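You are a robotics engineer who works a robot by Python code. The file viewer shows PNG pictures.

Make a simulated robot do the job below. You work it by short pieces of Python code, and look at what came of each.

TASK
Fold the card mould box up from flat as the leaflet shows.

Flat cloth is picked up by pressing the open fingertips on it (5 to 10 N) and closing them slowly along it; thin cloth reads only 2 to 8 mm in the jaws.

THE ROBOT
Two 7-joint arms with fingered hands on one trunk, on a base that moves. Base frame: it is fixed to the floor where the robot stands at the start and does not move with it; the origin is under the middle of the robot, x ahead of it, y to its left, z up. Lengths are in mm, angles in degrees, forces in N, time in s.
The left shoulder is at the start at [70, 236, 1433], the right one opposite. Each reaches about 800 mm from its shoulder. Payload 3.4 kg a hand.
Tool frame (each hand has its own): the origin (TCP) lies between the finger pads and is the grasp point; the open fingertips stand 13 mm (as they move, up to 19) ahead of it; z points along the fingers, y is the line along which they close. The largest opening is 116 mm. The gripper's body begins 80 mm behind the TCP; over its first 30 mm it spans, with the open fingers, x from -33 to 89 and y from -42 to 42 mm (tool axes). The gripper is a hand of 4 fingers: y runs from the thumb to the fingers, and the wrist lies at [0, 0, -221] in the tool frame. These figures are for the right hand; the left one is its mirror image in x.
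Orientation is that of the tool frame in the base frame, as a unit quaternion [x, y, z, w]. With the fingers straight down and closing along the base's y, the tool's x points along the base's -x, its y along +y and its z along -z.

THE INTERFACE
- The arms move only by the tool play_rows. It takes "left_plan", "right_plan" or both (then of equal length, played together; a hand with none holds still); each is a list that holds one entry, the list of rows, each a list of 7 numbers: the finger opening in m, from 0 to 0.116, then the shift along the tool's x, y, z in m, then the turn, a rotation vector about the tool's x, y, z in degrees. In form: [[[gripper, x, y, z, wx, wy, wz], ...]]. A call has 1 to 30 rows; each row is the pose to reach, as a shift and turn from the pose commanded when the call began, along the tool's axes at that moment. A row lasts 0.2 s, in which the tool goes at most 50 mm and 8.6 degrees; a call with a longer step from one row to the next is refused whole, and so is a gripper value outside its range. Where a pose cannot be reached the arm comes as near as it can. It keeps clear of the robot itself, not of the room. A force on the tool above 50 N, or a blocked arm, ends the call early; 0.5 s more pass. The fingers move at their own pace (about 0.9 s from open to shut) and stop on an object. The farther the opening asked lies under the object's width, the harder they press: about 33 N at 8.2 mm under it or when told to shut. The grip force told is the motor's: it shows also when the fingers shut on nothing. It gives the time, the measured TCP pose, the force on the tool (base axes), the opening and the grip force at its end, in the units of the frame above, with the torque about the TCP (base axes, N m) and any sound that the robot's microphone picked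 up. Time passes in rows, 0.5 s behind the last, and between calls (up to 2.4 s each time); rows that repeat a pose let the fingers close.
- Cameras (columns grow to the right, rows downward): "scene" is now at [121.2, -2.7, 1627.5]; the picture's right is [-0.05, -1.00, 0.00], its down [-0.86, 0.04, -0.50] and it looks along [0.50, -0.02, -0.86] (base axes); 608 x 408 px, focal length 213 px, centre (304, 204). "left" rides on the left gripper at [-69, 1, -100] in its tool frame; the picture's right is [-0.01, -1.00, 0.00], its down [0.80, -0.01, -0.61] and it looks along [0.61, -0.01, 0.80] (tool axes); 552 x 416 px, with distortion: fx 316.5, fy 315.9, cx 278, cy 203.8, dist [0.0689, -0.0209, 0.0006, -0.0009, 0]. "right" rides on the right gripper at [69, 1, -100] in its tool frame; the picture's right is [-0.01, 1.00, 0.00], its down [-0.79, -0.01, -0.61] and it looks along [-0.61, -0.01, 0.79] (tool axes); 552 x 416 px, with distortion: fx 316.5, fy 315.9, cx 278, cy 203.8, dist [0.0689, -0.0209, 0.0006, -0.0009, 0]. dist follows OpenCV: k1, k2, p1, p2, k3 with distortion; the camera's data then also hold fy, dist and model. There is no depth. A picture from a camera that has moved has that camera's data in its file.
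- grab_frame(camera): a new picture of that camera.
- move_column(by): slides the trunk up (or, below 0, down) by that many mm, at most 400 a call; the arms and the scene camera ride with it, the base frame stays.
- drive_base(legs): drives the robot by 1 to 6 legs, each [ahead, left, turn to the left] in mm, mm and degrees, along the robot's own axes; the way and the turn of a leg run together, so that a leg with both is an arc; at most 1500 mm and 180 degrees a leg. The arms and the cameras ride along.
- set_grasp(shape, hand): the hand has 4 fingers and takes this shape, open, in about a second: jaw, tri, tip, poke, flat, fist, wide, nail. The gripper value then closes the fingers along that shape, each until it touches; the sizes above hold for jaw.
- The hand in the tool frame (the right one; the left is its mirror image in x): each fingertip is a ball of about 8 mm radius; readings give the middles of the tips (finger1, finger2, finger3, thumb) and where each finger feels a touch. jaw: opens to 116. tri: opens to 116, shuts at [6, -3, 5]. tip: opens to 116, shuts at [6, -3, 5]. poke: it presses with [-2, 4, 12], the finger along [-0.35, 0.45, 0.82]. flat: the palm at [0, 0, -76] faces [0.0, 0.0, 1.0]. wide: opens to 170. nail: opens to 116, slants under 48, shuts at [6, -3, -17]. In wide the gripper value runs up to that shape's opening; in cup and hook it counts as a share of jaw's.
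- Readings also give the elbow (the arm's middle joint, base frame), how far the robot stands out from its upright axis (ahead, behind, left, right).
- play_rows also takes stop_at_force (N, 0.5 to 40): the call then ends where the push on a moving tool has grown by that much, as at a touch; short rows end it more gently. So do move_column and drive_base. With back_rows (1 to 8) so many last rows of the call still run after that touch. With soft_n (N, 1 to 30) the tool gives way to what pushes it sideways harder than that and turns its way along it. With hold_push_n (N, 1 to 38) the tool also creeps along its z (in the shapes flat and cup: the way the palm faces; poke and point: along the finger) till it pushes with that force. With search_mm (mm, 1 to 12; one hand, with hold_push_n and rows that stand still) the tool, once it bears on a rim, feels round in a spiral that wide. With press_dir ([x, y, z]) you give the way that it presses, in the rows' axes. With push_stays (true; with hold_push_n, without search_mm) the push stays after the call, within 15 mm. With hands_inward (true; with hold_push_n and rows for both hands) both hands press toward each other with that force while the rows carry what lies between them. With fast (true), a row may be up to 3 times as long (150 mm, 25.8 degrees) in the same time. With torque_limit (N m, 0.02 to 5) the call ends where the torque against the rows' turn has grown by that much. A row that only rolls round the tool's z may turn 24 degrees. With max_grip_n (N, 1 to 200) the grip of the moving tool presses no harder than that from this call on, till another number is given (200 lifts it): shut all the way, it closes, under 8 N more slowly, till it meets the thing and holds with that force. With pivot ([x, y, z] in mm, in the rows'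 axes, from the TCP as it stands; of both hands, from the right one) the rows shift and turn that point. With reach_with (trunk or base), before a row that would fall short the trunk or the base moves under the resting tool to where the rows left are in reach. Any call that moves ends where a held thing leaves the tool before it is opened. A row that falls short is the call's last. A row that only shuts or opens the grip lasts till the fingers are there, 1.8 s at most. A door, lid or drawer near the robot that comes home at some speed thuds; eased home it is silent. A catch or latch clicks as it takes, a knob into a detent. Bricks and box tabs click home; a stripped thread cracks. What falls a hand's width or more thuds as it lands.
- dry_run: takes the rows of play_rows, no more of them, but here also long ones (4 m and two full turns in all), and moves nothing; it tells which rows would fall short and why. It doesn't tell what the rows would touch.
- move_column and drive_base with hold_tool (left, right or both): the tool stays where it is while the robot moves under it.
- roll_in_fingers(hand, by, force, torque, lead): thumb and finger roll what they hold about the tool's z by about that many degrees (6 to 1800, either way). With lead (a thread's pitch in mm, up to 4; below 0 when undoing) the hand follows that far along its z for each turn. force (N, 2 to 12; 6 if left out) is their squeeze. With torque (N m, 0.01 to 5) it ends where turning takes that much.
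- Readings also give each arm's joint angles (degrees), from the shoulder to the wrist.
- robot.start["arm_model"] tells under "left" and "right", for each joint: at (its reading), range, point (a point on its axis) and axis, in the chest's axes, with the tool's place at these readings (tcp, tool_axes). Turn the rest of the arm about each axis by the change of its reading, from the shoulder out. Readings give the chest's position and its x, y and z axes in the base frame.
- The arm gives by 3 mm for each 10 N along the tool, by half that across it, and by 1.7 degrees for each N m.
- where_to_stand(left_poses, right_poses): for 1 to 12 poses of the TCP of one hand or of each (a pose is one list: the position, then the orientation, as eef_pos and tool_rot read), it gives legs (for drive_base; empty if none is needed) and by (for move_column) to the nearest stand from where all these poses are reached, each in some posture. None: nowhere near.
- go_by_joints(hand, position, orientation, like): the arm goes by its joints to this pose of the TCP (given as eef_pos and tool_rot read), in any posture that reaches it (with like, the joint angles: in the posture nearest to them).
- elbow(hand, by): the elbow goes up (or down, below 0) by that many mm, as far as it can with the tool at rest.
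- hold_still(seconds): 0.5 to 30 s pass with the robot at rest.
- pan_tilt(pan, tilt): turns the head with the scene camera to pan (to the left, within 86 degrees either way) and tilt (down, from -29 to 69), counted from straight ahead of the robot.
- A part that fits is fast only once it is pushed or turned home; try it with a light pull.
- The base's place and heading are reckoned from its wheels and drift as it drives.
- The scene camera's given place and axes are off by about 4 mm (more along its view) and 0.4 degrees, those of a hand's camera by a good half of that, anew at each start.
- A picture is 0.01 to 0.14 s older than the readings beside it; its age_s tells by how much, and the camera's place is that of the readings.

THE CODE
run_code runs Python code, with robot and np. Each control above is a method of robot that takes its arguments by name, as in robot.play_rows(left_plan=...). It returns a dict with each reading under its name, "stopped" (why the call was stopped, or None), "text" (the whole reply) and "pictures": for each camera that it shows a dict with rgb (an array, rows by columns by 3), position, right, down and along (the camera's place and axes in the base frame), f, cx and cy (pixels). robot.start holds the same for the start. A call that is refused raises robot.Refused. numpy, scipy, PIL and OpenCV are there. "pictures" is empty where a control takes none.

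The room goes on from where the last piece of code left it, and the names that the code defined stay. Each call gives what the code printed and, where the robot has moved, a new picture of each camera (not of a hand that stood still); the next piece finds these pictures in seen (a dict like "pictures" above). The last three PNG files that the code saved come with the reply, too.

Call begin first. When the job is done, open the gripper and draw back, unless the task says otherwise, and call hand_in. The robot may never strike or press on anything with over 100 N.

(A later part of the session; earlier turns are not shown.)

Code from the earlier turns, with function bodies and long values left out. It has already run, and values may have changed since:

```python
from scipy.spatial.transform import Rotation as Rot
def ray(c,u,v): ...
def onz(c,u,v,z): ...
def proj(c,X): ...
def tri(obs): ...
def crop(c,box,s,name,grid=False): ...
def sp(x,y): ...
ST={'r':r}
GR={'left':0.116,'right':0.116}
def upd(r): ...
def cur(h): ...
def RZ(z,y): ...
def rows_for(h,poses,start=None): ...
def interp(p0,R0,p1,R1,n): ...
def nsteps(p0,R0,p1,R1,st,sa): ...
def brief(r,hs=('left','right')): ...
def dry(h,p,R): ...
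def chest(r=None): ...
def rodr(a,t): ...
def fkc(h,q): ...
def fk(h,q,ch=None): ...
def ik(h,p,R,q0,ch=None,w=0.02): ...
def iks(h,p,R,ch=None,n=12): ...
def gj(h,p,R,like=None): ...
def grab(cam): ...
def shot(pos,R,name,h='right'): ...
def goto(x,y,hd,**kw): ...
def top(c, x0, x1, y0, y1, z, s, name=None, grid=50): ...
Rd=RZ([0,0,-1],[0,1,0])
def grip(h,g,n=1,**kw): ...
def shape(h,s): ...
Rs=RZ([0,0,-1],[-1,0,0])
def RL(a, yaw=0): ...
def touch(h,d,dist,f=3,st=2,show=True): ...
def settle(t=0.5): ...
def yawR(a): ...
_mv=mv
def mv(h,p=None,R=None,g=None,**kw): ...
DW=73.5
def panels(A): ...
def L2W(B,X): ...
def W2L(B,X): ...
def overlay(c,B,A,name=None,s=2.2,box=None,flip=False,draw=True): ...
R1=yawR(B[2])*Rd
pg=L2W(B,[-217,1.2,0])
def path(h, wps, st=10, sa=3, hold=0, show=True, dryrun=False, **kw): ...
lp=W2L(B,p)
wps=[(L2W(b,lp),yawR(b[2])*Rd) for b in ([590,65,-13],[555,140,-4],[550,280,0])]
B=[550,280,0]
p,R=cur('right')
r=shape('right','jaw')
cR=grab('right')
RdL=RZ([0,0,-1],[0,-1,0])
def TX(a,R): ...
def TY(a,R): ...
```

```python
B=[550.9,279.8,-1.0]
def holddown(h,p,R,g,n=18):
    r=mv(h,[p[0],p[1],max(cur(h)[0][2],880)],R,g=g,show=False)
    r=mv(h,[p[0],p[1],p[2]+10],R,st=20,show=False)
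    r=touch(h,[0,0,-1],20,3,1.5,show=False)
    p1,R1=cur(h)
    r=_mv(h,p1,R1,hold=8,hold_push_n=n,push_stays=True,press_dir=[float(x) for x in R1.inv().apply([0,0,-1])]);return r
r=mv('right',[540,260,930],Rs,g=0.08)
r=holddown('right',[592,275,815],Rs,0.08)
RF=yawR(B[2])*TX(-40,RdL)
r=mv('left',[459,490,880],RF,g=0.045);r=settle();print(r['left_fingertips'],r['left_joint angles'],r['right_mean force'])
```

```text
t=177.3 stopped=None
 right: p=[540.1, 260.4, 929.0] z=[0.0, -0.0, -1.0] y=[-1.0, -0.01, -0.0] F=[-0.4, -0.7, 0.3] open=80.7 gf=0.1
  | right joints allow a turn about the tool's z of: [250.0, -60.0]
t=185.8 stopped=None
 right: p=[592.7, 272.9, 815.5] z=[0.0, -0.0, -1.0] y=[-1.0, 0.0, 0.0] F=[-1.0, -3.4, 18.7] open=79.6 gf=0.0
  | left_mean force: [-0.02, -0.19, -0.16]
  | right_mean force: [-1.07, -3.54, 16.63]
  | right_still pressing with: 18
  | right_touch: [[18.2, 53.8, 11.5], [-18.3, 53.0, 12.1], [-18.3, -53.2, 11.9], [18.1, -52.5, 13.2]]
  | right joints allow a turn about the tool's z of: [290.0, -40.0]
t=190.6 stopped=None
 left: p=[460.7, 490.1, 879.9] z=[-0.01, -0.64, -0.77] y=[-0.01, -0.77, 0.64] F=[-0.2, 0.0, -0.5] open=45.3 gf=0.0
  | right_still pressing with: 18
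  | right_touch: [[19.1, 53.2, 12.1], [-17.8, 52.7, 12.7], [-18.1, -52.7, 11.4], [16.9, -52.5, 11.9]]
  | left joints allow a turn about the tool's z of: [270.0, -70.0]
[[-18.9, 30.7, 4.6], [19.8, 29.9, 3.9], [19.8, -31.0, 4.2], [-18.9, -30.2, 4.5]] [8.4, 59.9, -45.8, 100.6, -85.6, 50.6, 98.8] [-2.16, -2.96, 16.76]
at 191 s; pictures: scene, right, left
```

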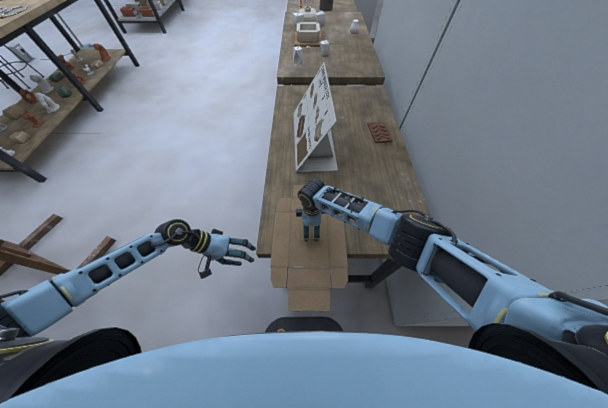

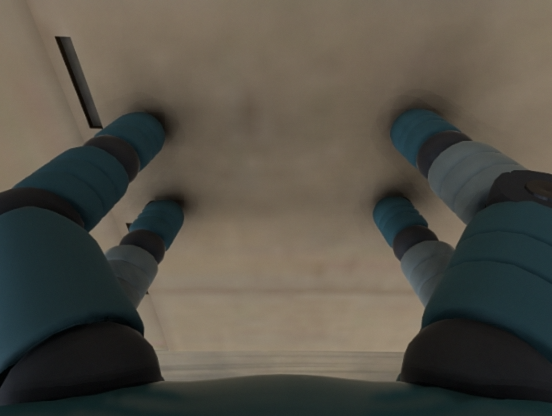

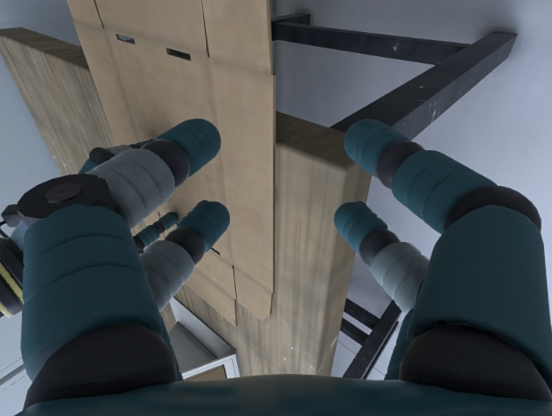

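```python
def tipspose(B,loc,R,tip): return (L2W(B,loc)-R.apply(tip),R)
def wallpt(u,sv,th,rad=48,off=9.2):
    t=np.radians(th);return [u,sv*(DW+rad*np.cos(t)+off*np.sin(t)),rad*np.sin(t)-off*np.cos(t)]
tipL=np.array([0,-30.6,4.3]);uL=-93
r=path('left',[tipspose(B,[uL,165,10],RF,tipL),tipspose(B,[uL,152,-24],RF,tipL)],st=10,stop_at_force=4)
r=path('left',[tipspose(B,[uL,121.5,-24],RF,tipL)],st=5,stop_at_force=4)
def meas(h,t=1.0):
    r=settle(t);return np.array(r[h+'_mean force']),r.get(h+'_touch')
print(meas('left'))
for th in (0,10,20,30,45):
    r=path('left',[tipspose(B,wallpt(uL,1,th),RF,tipL)],st=3,show=False,settle=False,stop_at_force=10);print(th,r['stopped'],meas('left'),ST['r']['right_mean force'])
    if r['stopped']:break
overlay(grab('left'),B,{'w+':45},'a.png',flip=True)
```

```text
t=196.8 stopped=None
 left: p=[459.3, 412.3, 800.2] z=[-0.01, -0.64, -0.77] y=[-0.01, -0.77, 0.64] F=[0.5, -0.4, -0.4] open=45.3 gf=0.1
  | right_still pressing with: 18
  | right_touch: [[18.7, 52.9, 11.9], [-18.8, 52.6, 11.8], [-18.3, -52.7, 12.9], [18.6, -53.1, 12.5]]
  | left joints allow a turn about the tool's z of: [270.0, -70.0]
t=199.3 stopped=None
 left: p=[460.8, 381.9, 800.8] z=[-0.01, -0.64, -0.77] y=[-0.01, -0.77, 0.64] F=[-0.2, -0.7, 0.0] open=45.3 gf=0.0
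  | right_still pressing with: 18
  | right_touch: [[18.1, 54.3, 13.2], [-19.2, 52.9, 13.7], [-18.4, -54.2, 11.9], [17.4, -53.7, 12.0]]
  | left joints allow a turn about the tool's z of: [270.0, -70.0]
(array([-0.5,  0.1, -0.1]), None)
0 None (array([-0. ,  1.2, -2.1]), [None, None, [19.1, -32.3, -15.7], [-17.7, -31.0, -15.0]]) [-0.77, -3.25, 18.24]
10 None (array([ 0.8,  0.4, -3.1]), [None, None, [19.3, -31.1, -14.1], None]) [-0.61, -2.46, 17.52]
20 None (array([-0.6,  2.9, -3.7]), [None, None, [19.1, -31.1, -13.2], [-18.2, -29.7, -11.3]]) [-0.42, -2.07, 17.3]
30 None (array([-0.8,  1. , -5.9]), [None, None, [18.5, -24.7, 0.9], [-18.3, -26.0, -1.1]]) [1.26, -1.13, 17.7]
45 None (array([-0.7,  1.1, -6.9]), [None, None, [17.9, -23.9, 4.4], [-18.5, -24.0, 4.1]]) [1.89, -1.55, 17.29]
at 213 s; pictures: scene, left, a.png
```

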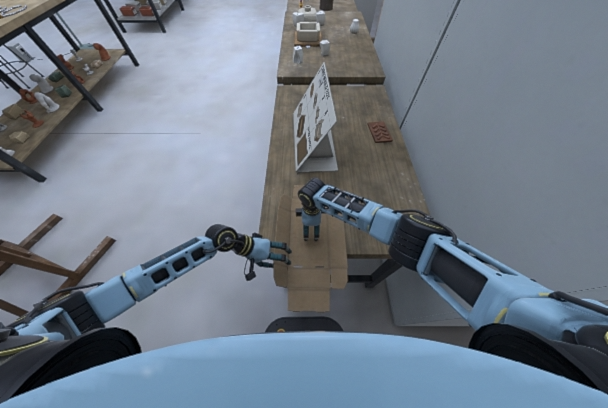

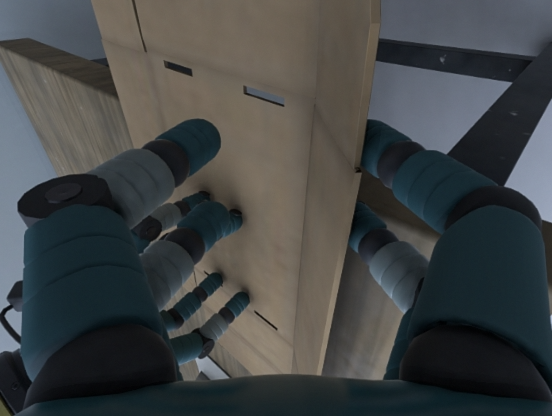

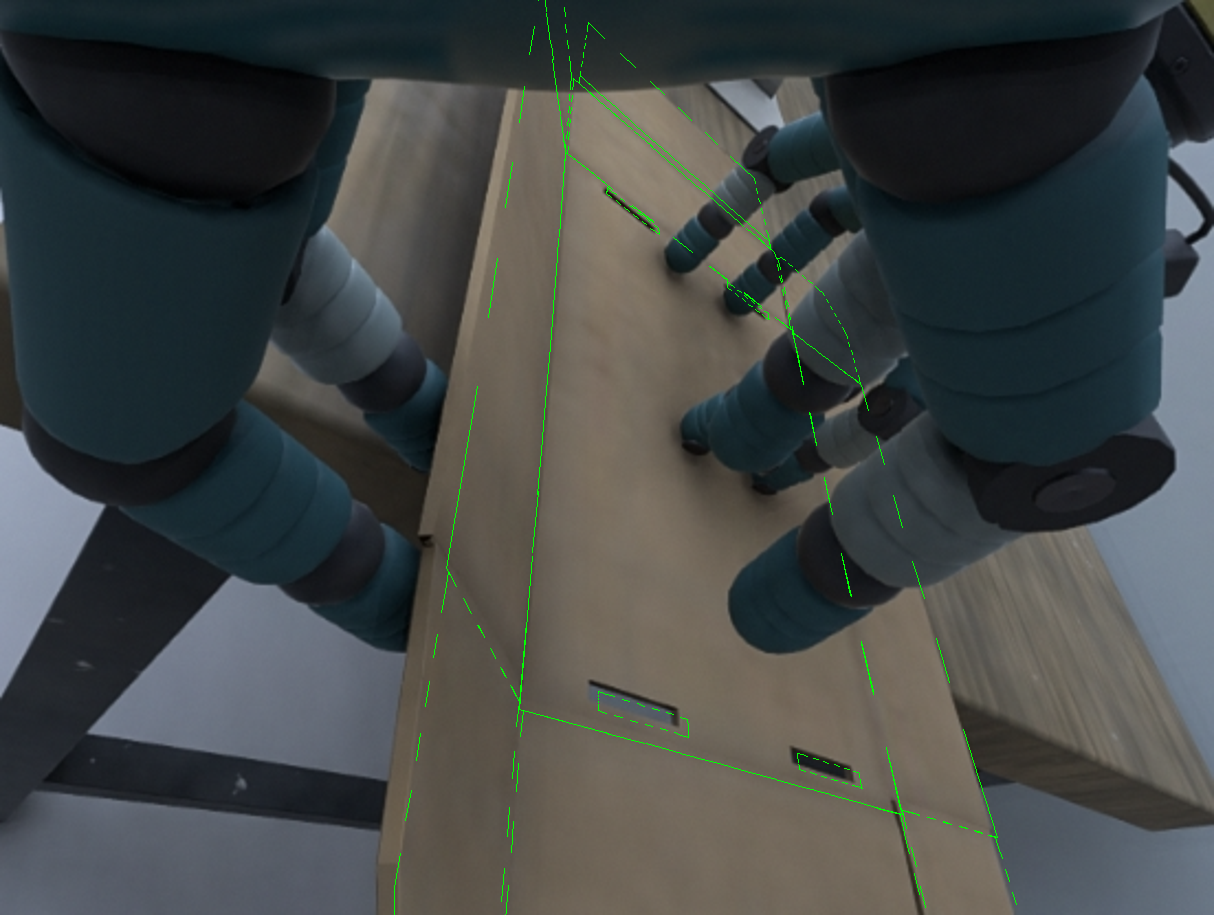

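```python
def press(h,n,hold=8):
    p1,R1=cur(h)
    return _mv(h,p1,R1,hold=hold,hold_push_n=n,push_stays=True,press_dir=[float(x) for x in R1.inv().apply([0,0,-1])],show=False)
r=press('right',28);print(r['right_mean force'],r['right_eef_pos'])
for th in (55,65,75,85,95):
    r=path('left',[tipspose(B,wallpt(uL,1,th),RF,tipL)],st=3,show=False,settle=False,stop_at_force=10);print(th,r['stopped'],meas('left'),ST['r']['right_mean force'],W2L(B,cur('left')[0]+RF.apply(tipL))-wallpt(uL,1,th))
    if r['stopped']:break
overlay(grab('left'),B,{'w+':90},'a.png',flip=True)
```

```text
[1.73, -2.52, 26.41] [594.9, 275.1, 815.3]
55 None (array([ 2. ,  3.5, -4. ]), [None, None, [19.2, -24.2, 4.7], [-18.7, -23.6, 5.1]]) [-0.17, -3.85, 28.07] [-0.4 -0.  -0.8]
65 None (array([-0.1,  3. , -4.9]), [None, None, [19.4, -23.7, 5.6], [-17.9, -24.1, 5.5]]) [0.8, -3.19, 26.76] [ 0.3 -0.3  0.1]
75 None (array([-0.6,  3.4, -3.7]), [None, None, [18.2, -24.2, 6.9], [-16.5, -24.2, 7.2]]) [1.3, -3.42, 26.73] [ 0.8 -1.2 -1.3]
85 None (array([-0.1,  3.5, -2.7]), [None, None, [19.4, -24.3, 7.6], [-17.8, -25.1, 8.0]]) [0.67, -2.18, 26.86] [-1.2  1.6  1.4]
95 None (array([-1.1,  3.3,  0.1]), [None, None, [18.6, -25.7, 9.0], [-18.1, -26.1, 8.4]]) [2.81, -2.65, 29.11] [-0.  -0.6  0.4]
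at 227 s; pictures: scene, left, a.png
```

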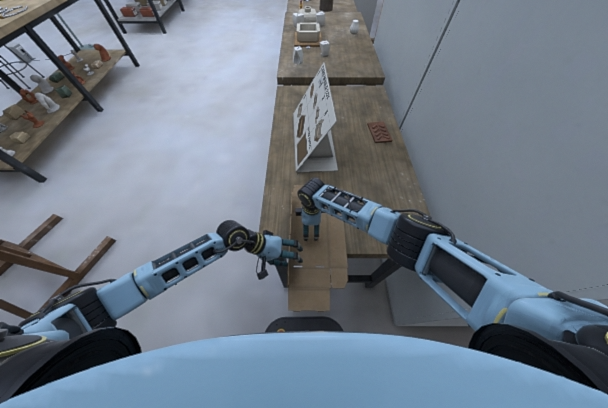

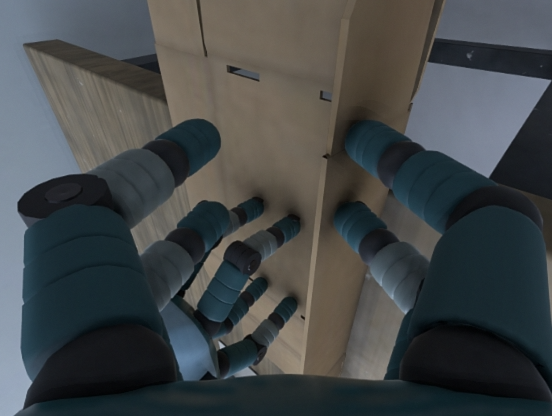

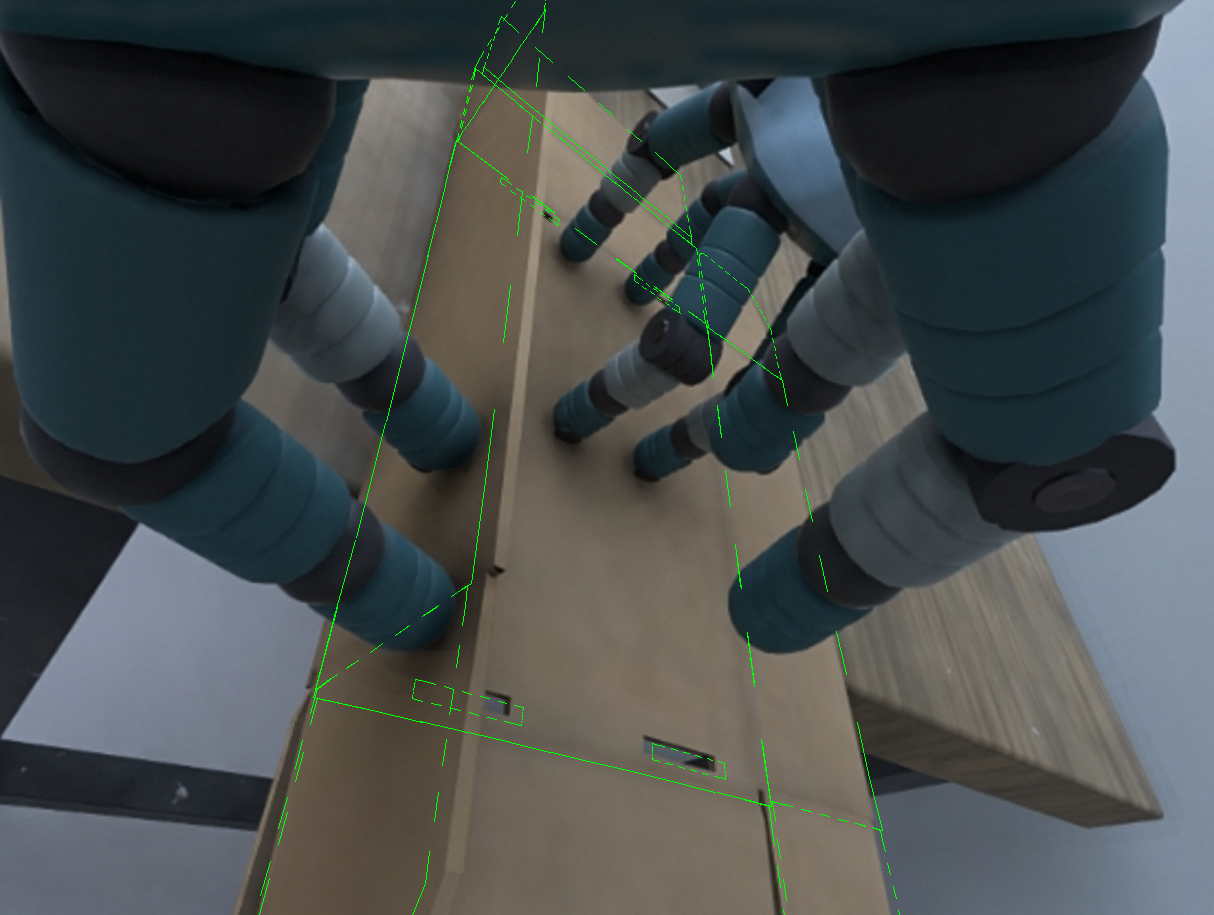

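```python
B=[553,280.5,-1.0]
for th in (103,110,100,95,90,85,80,75,70,60):
    r=path('left',[tipspose(B,wallpt(uL,1,th),RF,tipL)],st=3,show=False,settle=False,stop_at_force=10);m=meas('left');print(th,r['stopped'],m)
    if r['stopped'] or (m[1] is None):break
c=grab('left');overlay(c,B,{'w+':th},'a.png',flip=True)
```

```text
103 None (array([-1.9,  3.6,  0.3]), [None, None, [18.7, -26.7, 9.7], [-19.1, -25.7, 10.0]])
110 None (array([-0.6,  3.5, -0.8]), [None, None, [18.7, -26.7, 10.3], [-19.1, -26.9, 9.7]])
100 None (array([0.3, 1.5, 1.2]), [None, None, [19.0, -25.7, 9.9], [-17.6, -25.7, 10.1]])
95 None (array([-0.4,  1.6, -0.1]), [None, None, [18.6, -26.4, 9.2], [-19.4, -25.9, 9.7]])
90 None (array([-0.1,  0.7,  0.3]), [None, None, None, [-17.3, -24.4, 8.2]])
85 None (array([ 0. ,  0.7, -0.4]), None)
at 240 s; pictures: scene, right, left, a.png
```

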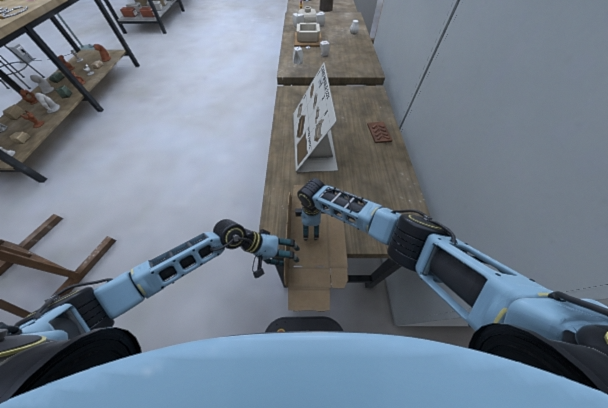

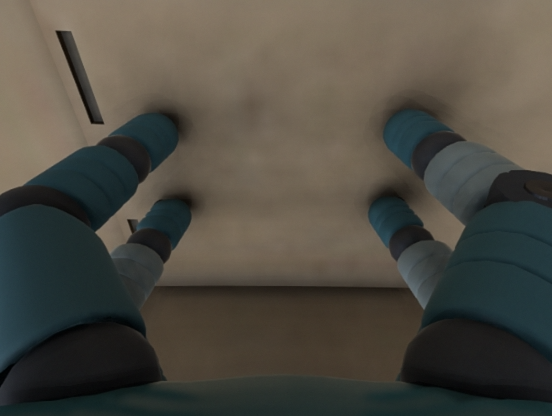

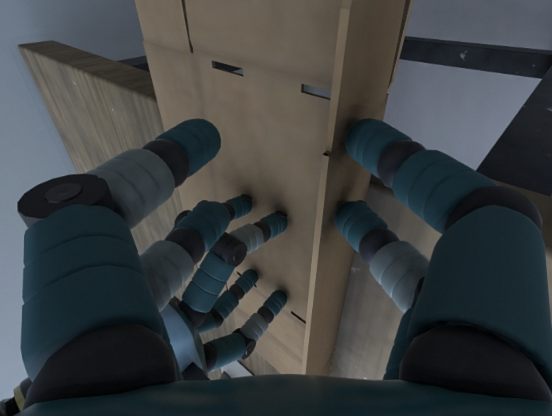

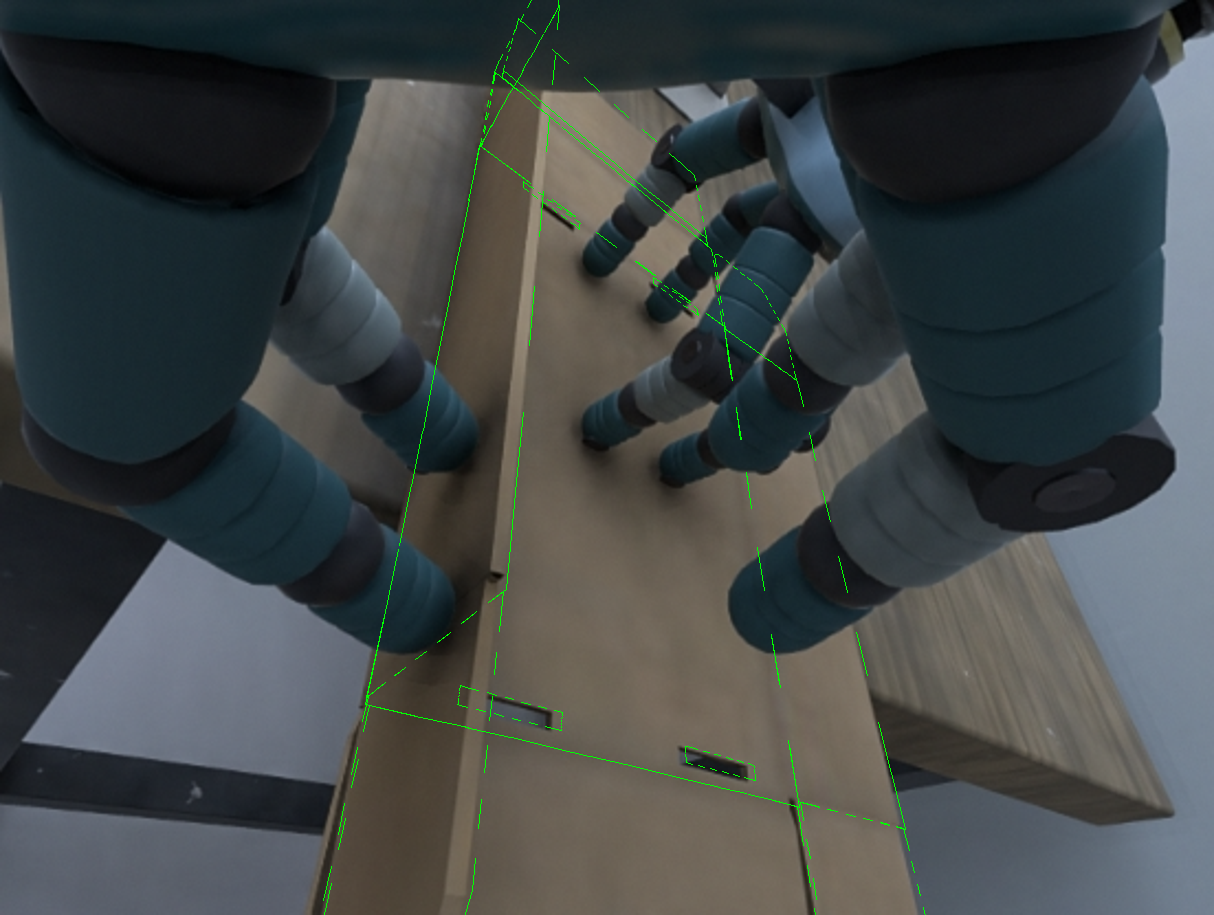

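```python
r=path('left',[tipspose(B,wallpt(uL,1,t),RF,tipL) for t in (95,105,112,118)],st=3,show=False,stop_at_force=10);print(r['stopped'],meas('left',2))
r=path('left',[tipspose(B,wallpt(uL,1,t),RF,tipL) for t in (110,100,90,78)],st=3,show=False);print(r['stopped'],meas('left',3))
c=grab('left');overlay(c,B,{'w+':90},'a.png',flip=True)
```

```text
None (array([-0.2,  4.3,  0.3]), [None, None, [16.5, -29.1, 12.8], [-18.1, -31.4, 12.8]])
None (array([-0. ,  0. , -0.1]), None)
at 252 s; pictures: scene, a.png
```

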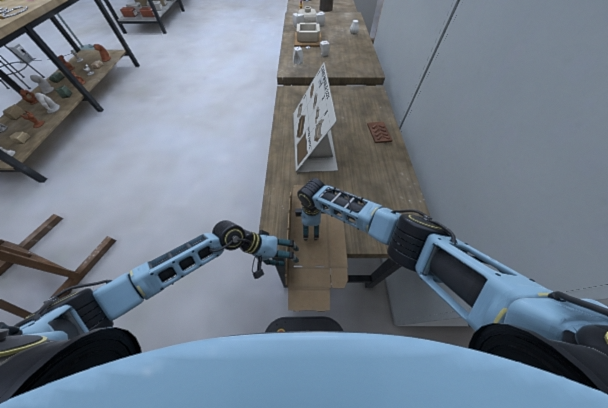

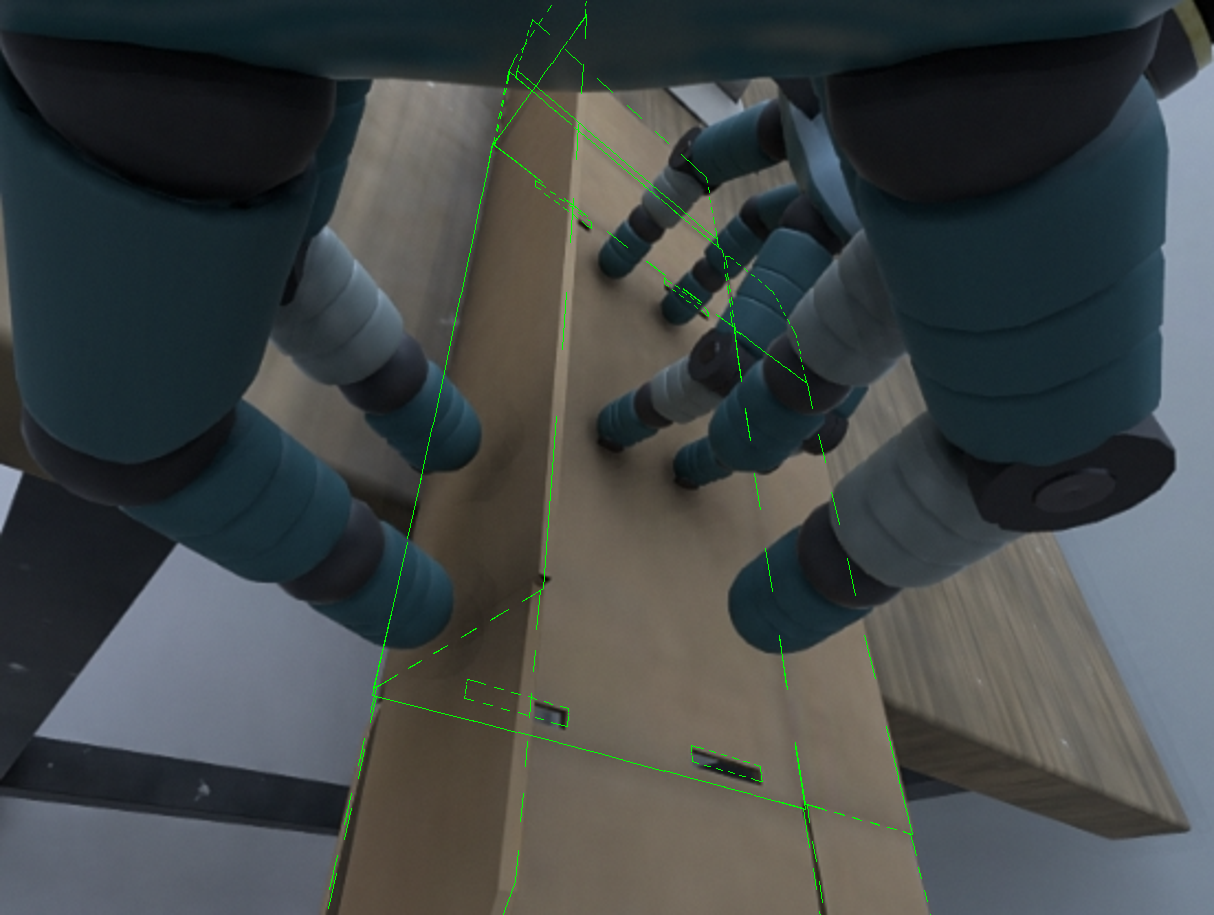

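```python
p,R=cur('left')
r=path('left',[(p+[0,25,15],R),(p+[0,70,70],R)],st=15,show=False)
p,R=cur('right')
r=_mv('right',p+[0,0,20],R,st=5,show=False);r=mv('right',[585,265,920],Rs,show=False)
RFr=yawR(B[2])*TX(40,Rd)
path('right',[([459,90,900],RFr),([459,150,800],RFr),([459,240,860],RFr)],dryrun=True)
r=path('right',[([520,150,930],yawR(-45)*Rs),([459,90,900],RFr,0.045)],st=25,sa=6);print(r['stands out'],r['right_joint angles'],r['right_fingertips'])
r=mv('left',[560,320,935],Rs,g=0.08)
settle();cL=grab('left');overlay(cL,B,{'w+':90},'a.png',flip=True);overlay(grab('right'),B,{'w+':90},'b.png',flip=True)
```

```text
every row is in reach
t=263.4 stopped=None
 right: p=[458.7, 89.0, 896.1] z=[0.01, 0.64, -0.77] y=[0.02, 0.77, 0.64] F=[0.2, 0.2, -0.5] open=44.9 gf=0.1
  | right joints allow a turn about the tool's z of: [250.0, -90.0]
[400.0, 263.0, 533.0, 548.0] [1.1, 63.8, -37.2, 103.7, 97.0, -51.3, -81.7] [[19.3, 30.3, 3.9], [-19.0, 30.1, 4.0], [-18.5, -30.4, 4.9], [18.9, -30.7, 4.8]]
t=268.1 stopped=None
 left: p=[558.7, 320.3, 938.8] z=[0.0, -0.01, -1.0] y=[-1.0, 0.0, -0.0] F=[-0.1, -0.2, 0.3] open=80.2 gf=0.1
  | left joints allow a turn about the tool's z of: [240.0, -130.0]
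at 269 s; pictures: scene, right, left, a.png, b.png
```

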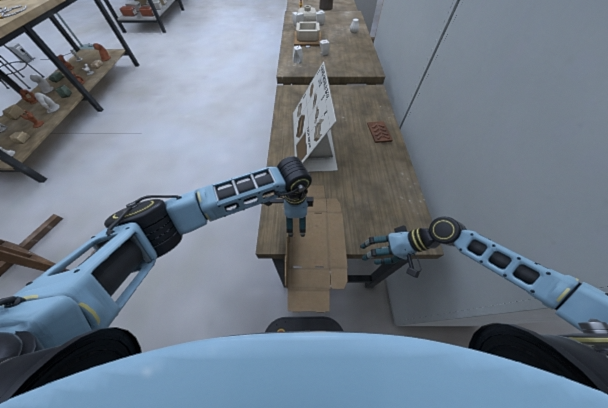

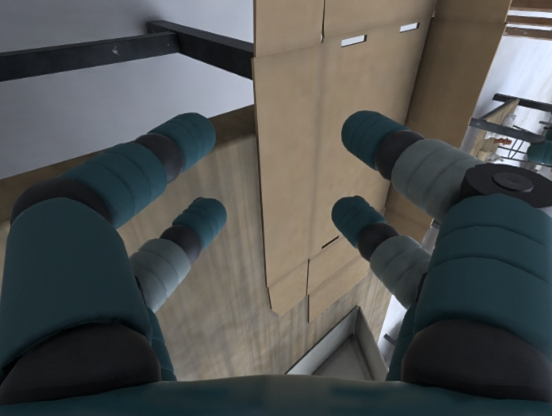

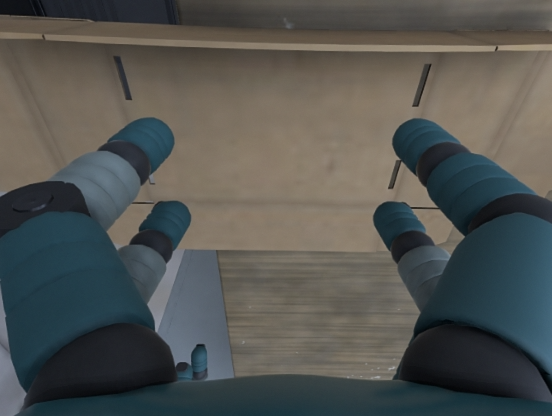

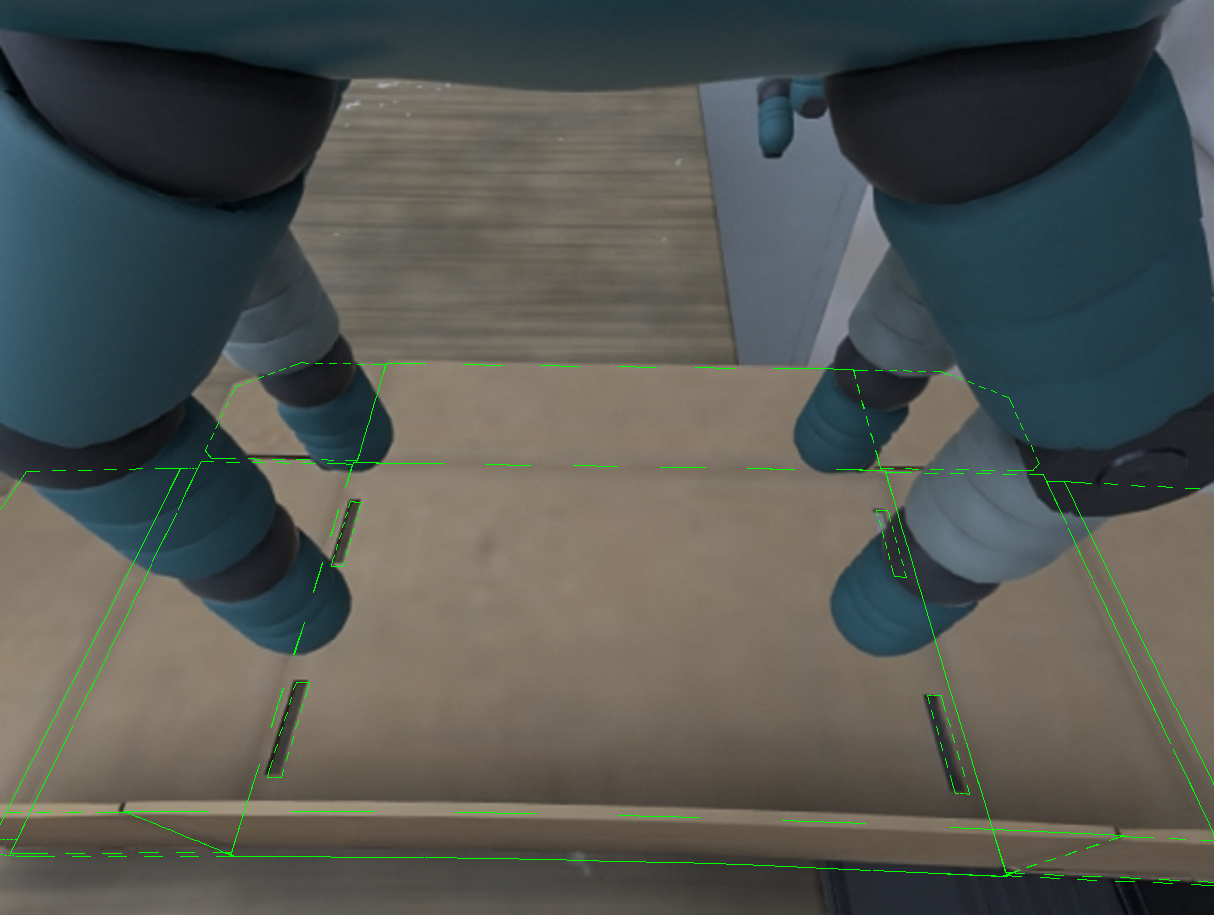

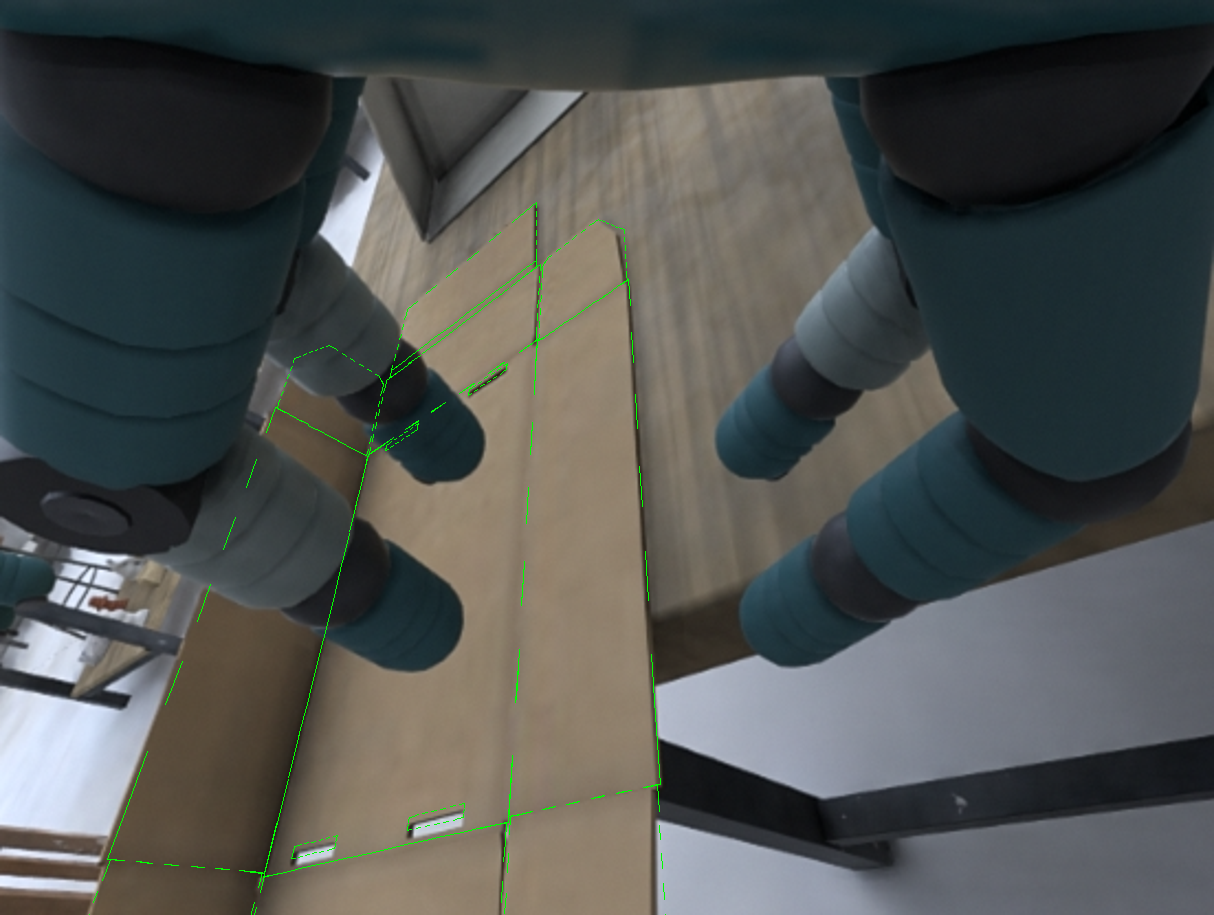

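```python
r=holddown('left',[590,278,815],Rs,0.08,26)
tipR=np.array([0,-30.6,4.5]);uR=-94
r=path('right',[tipspose(B,[uR,-165,10],RFr,tipR),tipspose(B,[uR,-152,-24],RFr,tipR)],st=10,stop_at_force=4)
if not r['stopped']:
    r=path('right',[tipspose(B,[uR,-121.5,-24],RFr,tipR)],st=5,stop_at_force=4,show=False)
if not r['stopped']:
  for ths in ((0,10,20,30),(40,50,60),(70,80,90)):
    r=path('right',[tipspose(B,wallpt(uR,-1,th),RFr,tipR) for th in ths],st=3,show=False,stop_at_force=12);print(ths,r['stopped'],meas('right'),ST['r']['left_mean force'])
    if r['stopped']:break
overlay(grab('right'),B,{'w+':90,'w-':90},'a.png',flip=True)
```

```text
t=277.0 stopped=None
 left: p=[589.0, 277.5, 815.5] z=[0.0, -0.0, -1.0] y=[-1.0, 0.0, 0.0] F=[-1.2, 3.7, 26.0] open=80.2 gf=0.0
  | left_mean force: [-0.67, 2.46, 22.45]
  | left_still pressing with: 26
  | left_touch: [[-19.7, 53.2, 13.4], [19.3, 53.2, 12.9], [19.3, -52.5, 12.7], [-17.7, -52.2, 12.9]]
  | right_mean force: [-0.01, -0.12, -0.02]
  | left joints allow a turn about the tool's z of: [220.0, -130.0]
t=283.8 stopped=None
 right: p=[459.7, 149.8, 801.7] z=[0.01, 0.64, -0.77] y=[0.02, 0.77, 0.64] F=[-0.7, -0.2, 0.4] open=44.9 gf=0.0
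  | left_still pressing with: 26
  | left_touch: [[-18.7, 52.3, 12.6], [17.3, 53.3, 12.8], [17.5, -54.0, 12.8], [-19.0, -52.8, 11.7]]
  | right joints allow a turn about the tool's z of: [260.0, -80.0]
(0, 10, 20, 30) None (array([ 0.6,  0.2, -5.7]), [None, None, [-19.1, -28.3, -6.8], [18.3, -27.7, -5.5]]) [-1.17, 0.99, 26.7]
(40, 50, 60) None (array([ 0.5, -2.2, -5.4]), [None, None, [-19.2, -24.2, 4.4], [18.3, -23.8, 4.2]]) [-1.24, 1.0, 26.95]
(70, 80, 90) None (array([-0.6, -4.2, -2.9]), [None, None, [-19.1, -24.6, 7.8], [18.7, -25.8, 8.4]]) [-0.5, 1.18, 26.31]
at 300 s; pictures: scene, right, left, a.png
```

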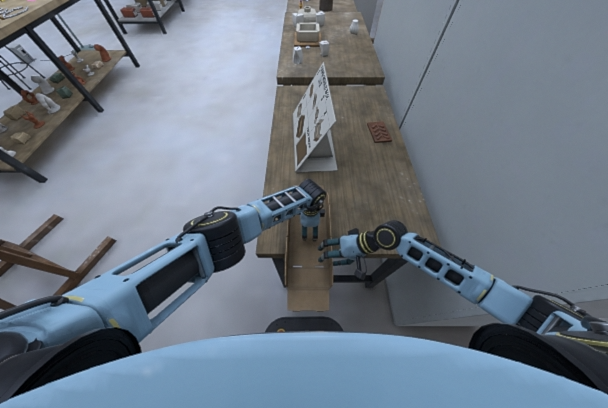

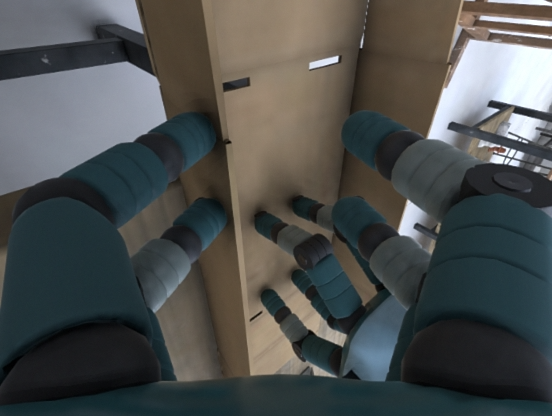

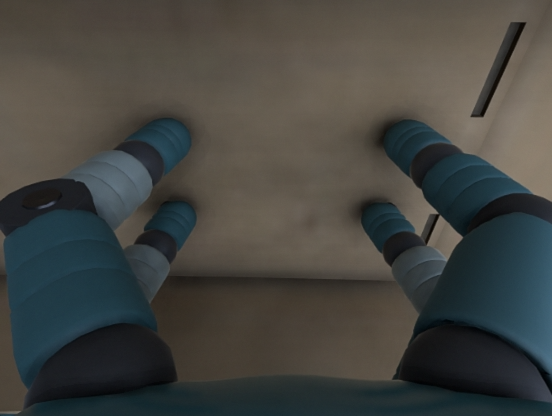

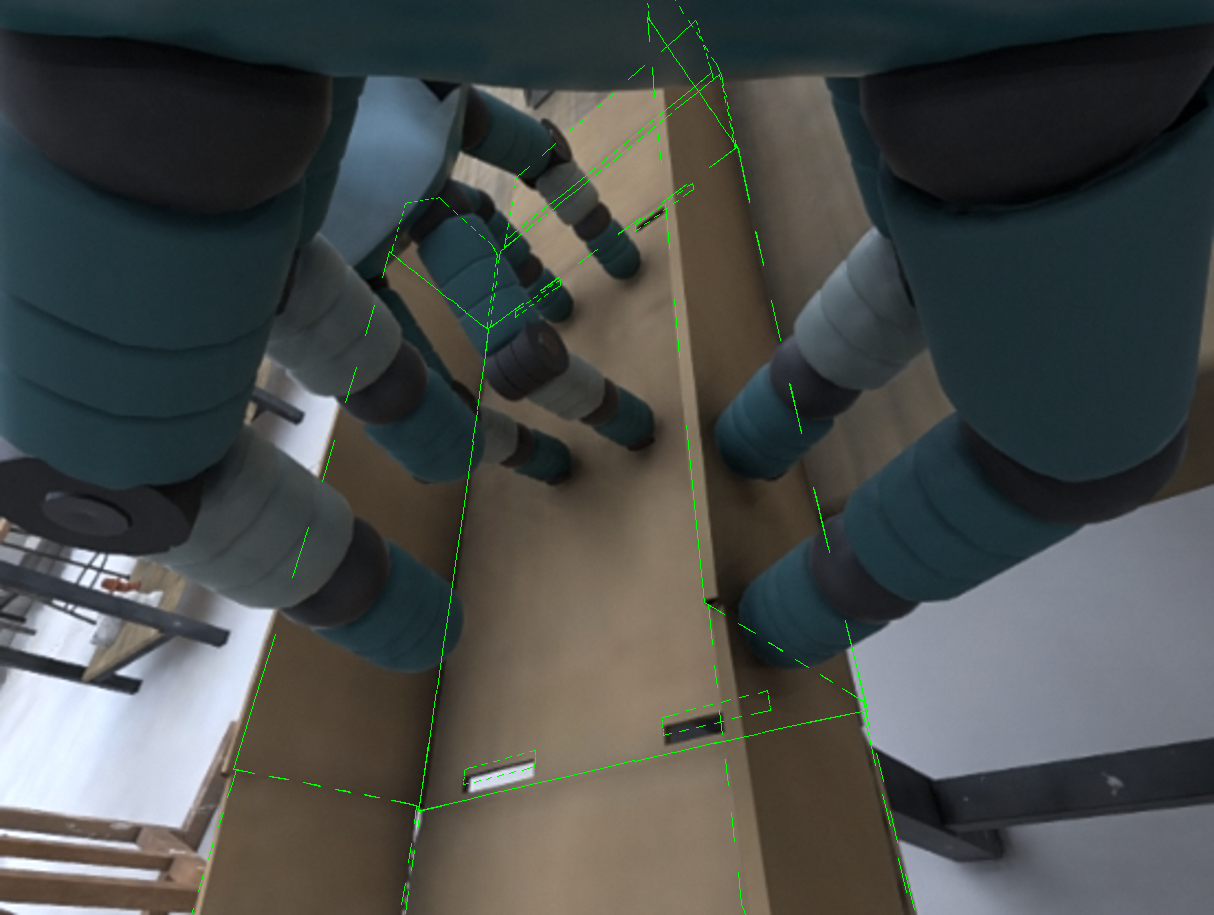

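```python
r=path('right',[tipspose(B,wallpt(uR,-1,t),RFr,tipR) for t in (95,105,112,118)],st=3,show=False,stop_at_force=10);print(r['stopped'],meas('right',2))
r=path('right',[tipspose(B,wallpt(uR,-1,t),RFr,tipR) for t in (110,100,90,78)],st=3,show=False);print(r['stopped'],meas('right',3))
c=grab('right');overlay(c,B,{'w+':90,'w-':90},'a.png',flip=True)
```

```text
None (array([ 0.7, -3.9,  1.3]), [None, None, [-18.6, -31.2, 13.0], None])
None (array([-0. ,  0.2,  0.1]), None)
at 312 s; pictures: scene, right, a.png
```

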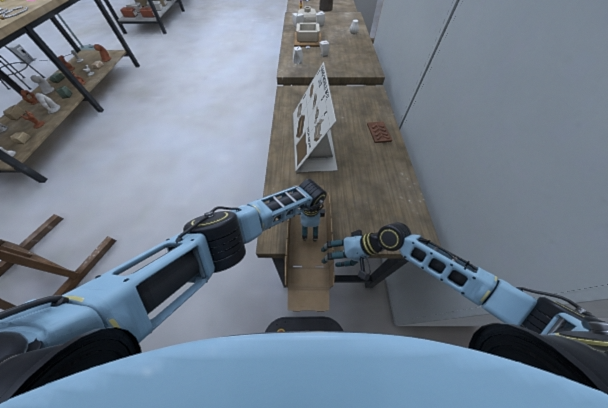

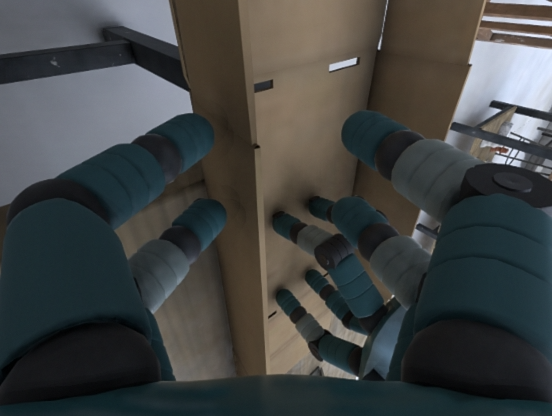

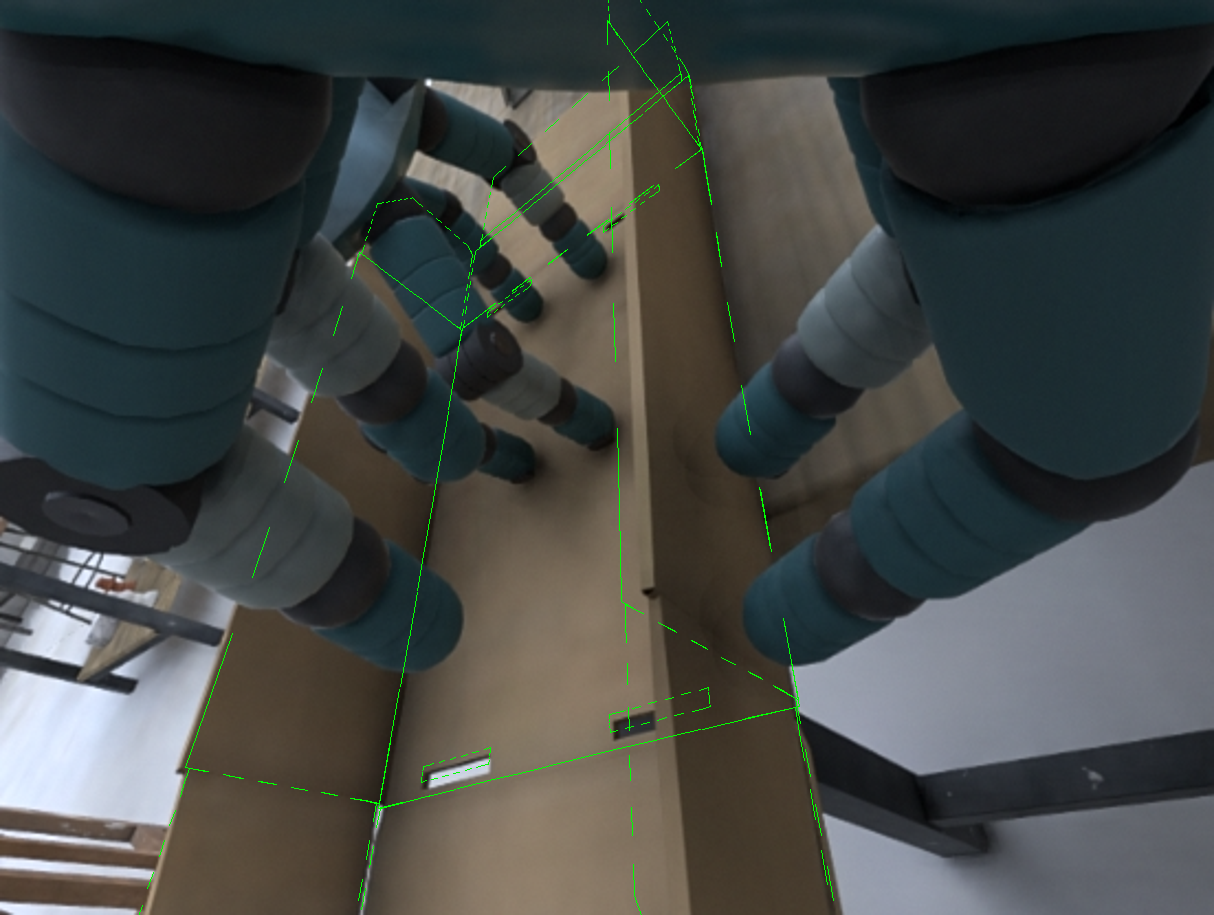

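```python
r=path('right',[tipspose(B,wallpt(uR,-1,t),RFr,tipR) for t in (95,105,112,118,124)],st=3,show=False,stop_at_force=10);print(r['stopped'],meas('right',2))
r=path('right',[tipspose(B,wallpt(uR,-1,t),RFr,tipR) for t in (110,100,90,78)],st=3,show=False);print(r['stopped'],meas('right',3))
c=grab('right');overlay(c,B,{'w+':90,'w-':90},'a.png',flip=True)
```

```text
None (array([ 0.2, -3.5,  1.2]), [None, None, [-20.1, -32.3, 12.8], None])
None (array([0.1, 0.1, 0.1]), None)
at 325 s; pictures: scene, right, a.png
```

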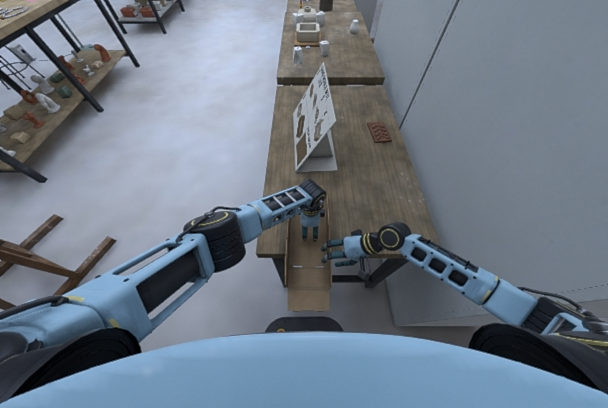

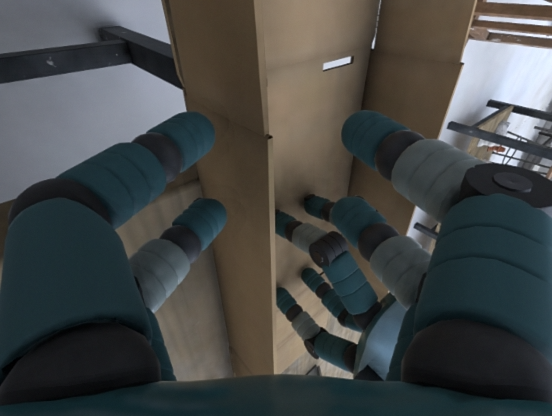

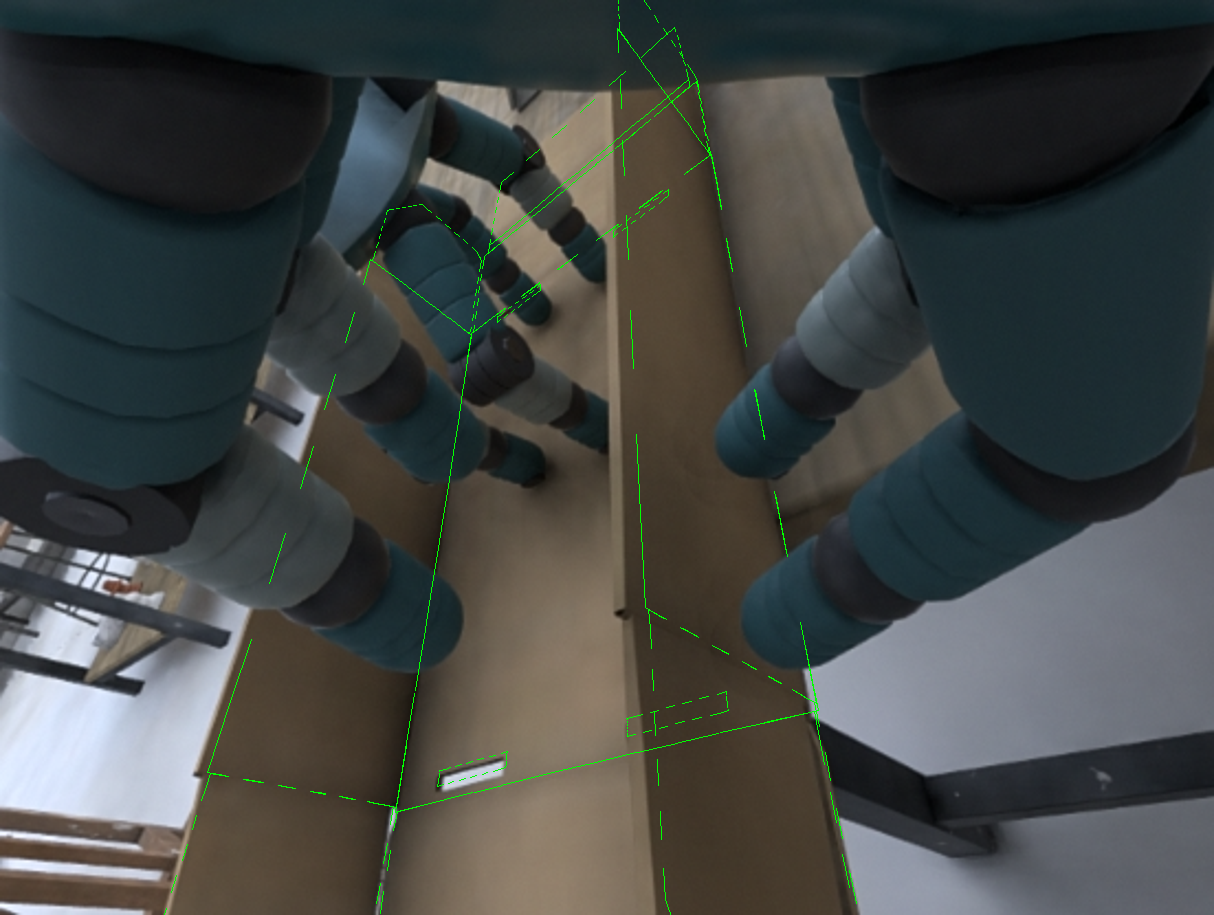

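```python
p,R=cur('right')
r=path('right',[(p+[0,-25,15],R),(p+[-20,-60,80],R)],st=15,show=False)
RE=yawR(B[2])*TY(30,Rd)
for pp in ([375,283,915],[375,283,835],[435,283,835]): print(dry('right',pp,RE).split('\n')[0])
RE2=yawR(B[2])*TY(20,Rd)
for pp in ([375,283,915],[375,283,835],[435,283,835]): print(dry('right',pp,RE2).split('\n')[0])
```

```text
every row is in reach
every row is in reach
every row is in reach
every row is in reach
every row is in reach
every row is in reach
at 327 s; pictures: scene, right
```

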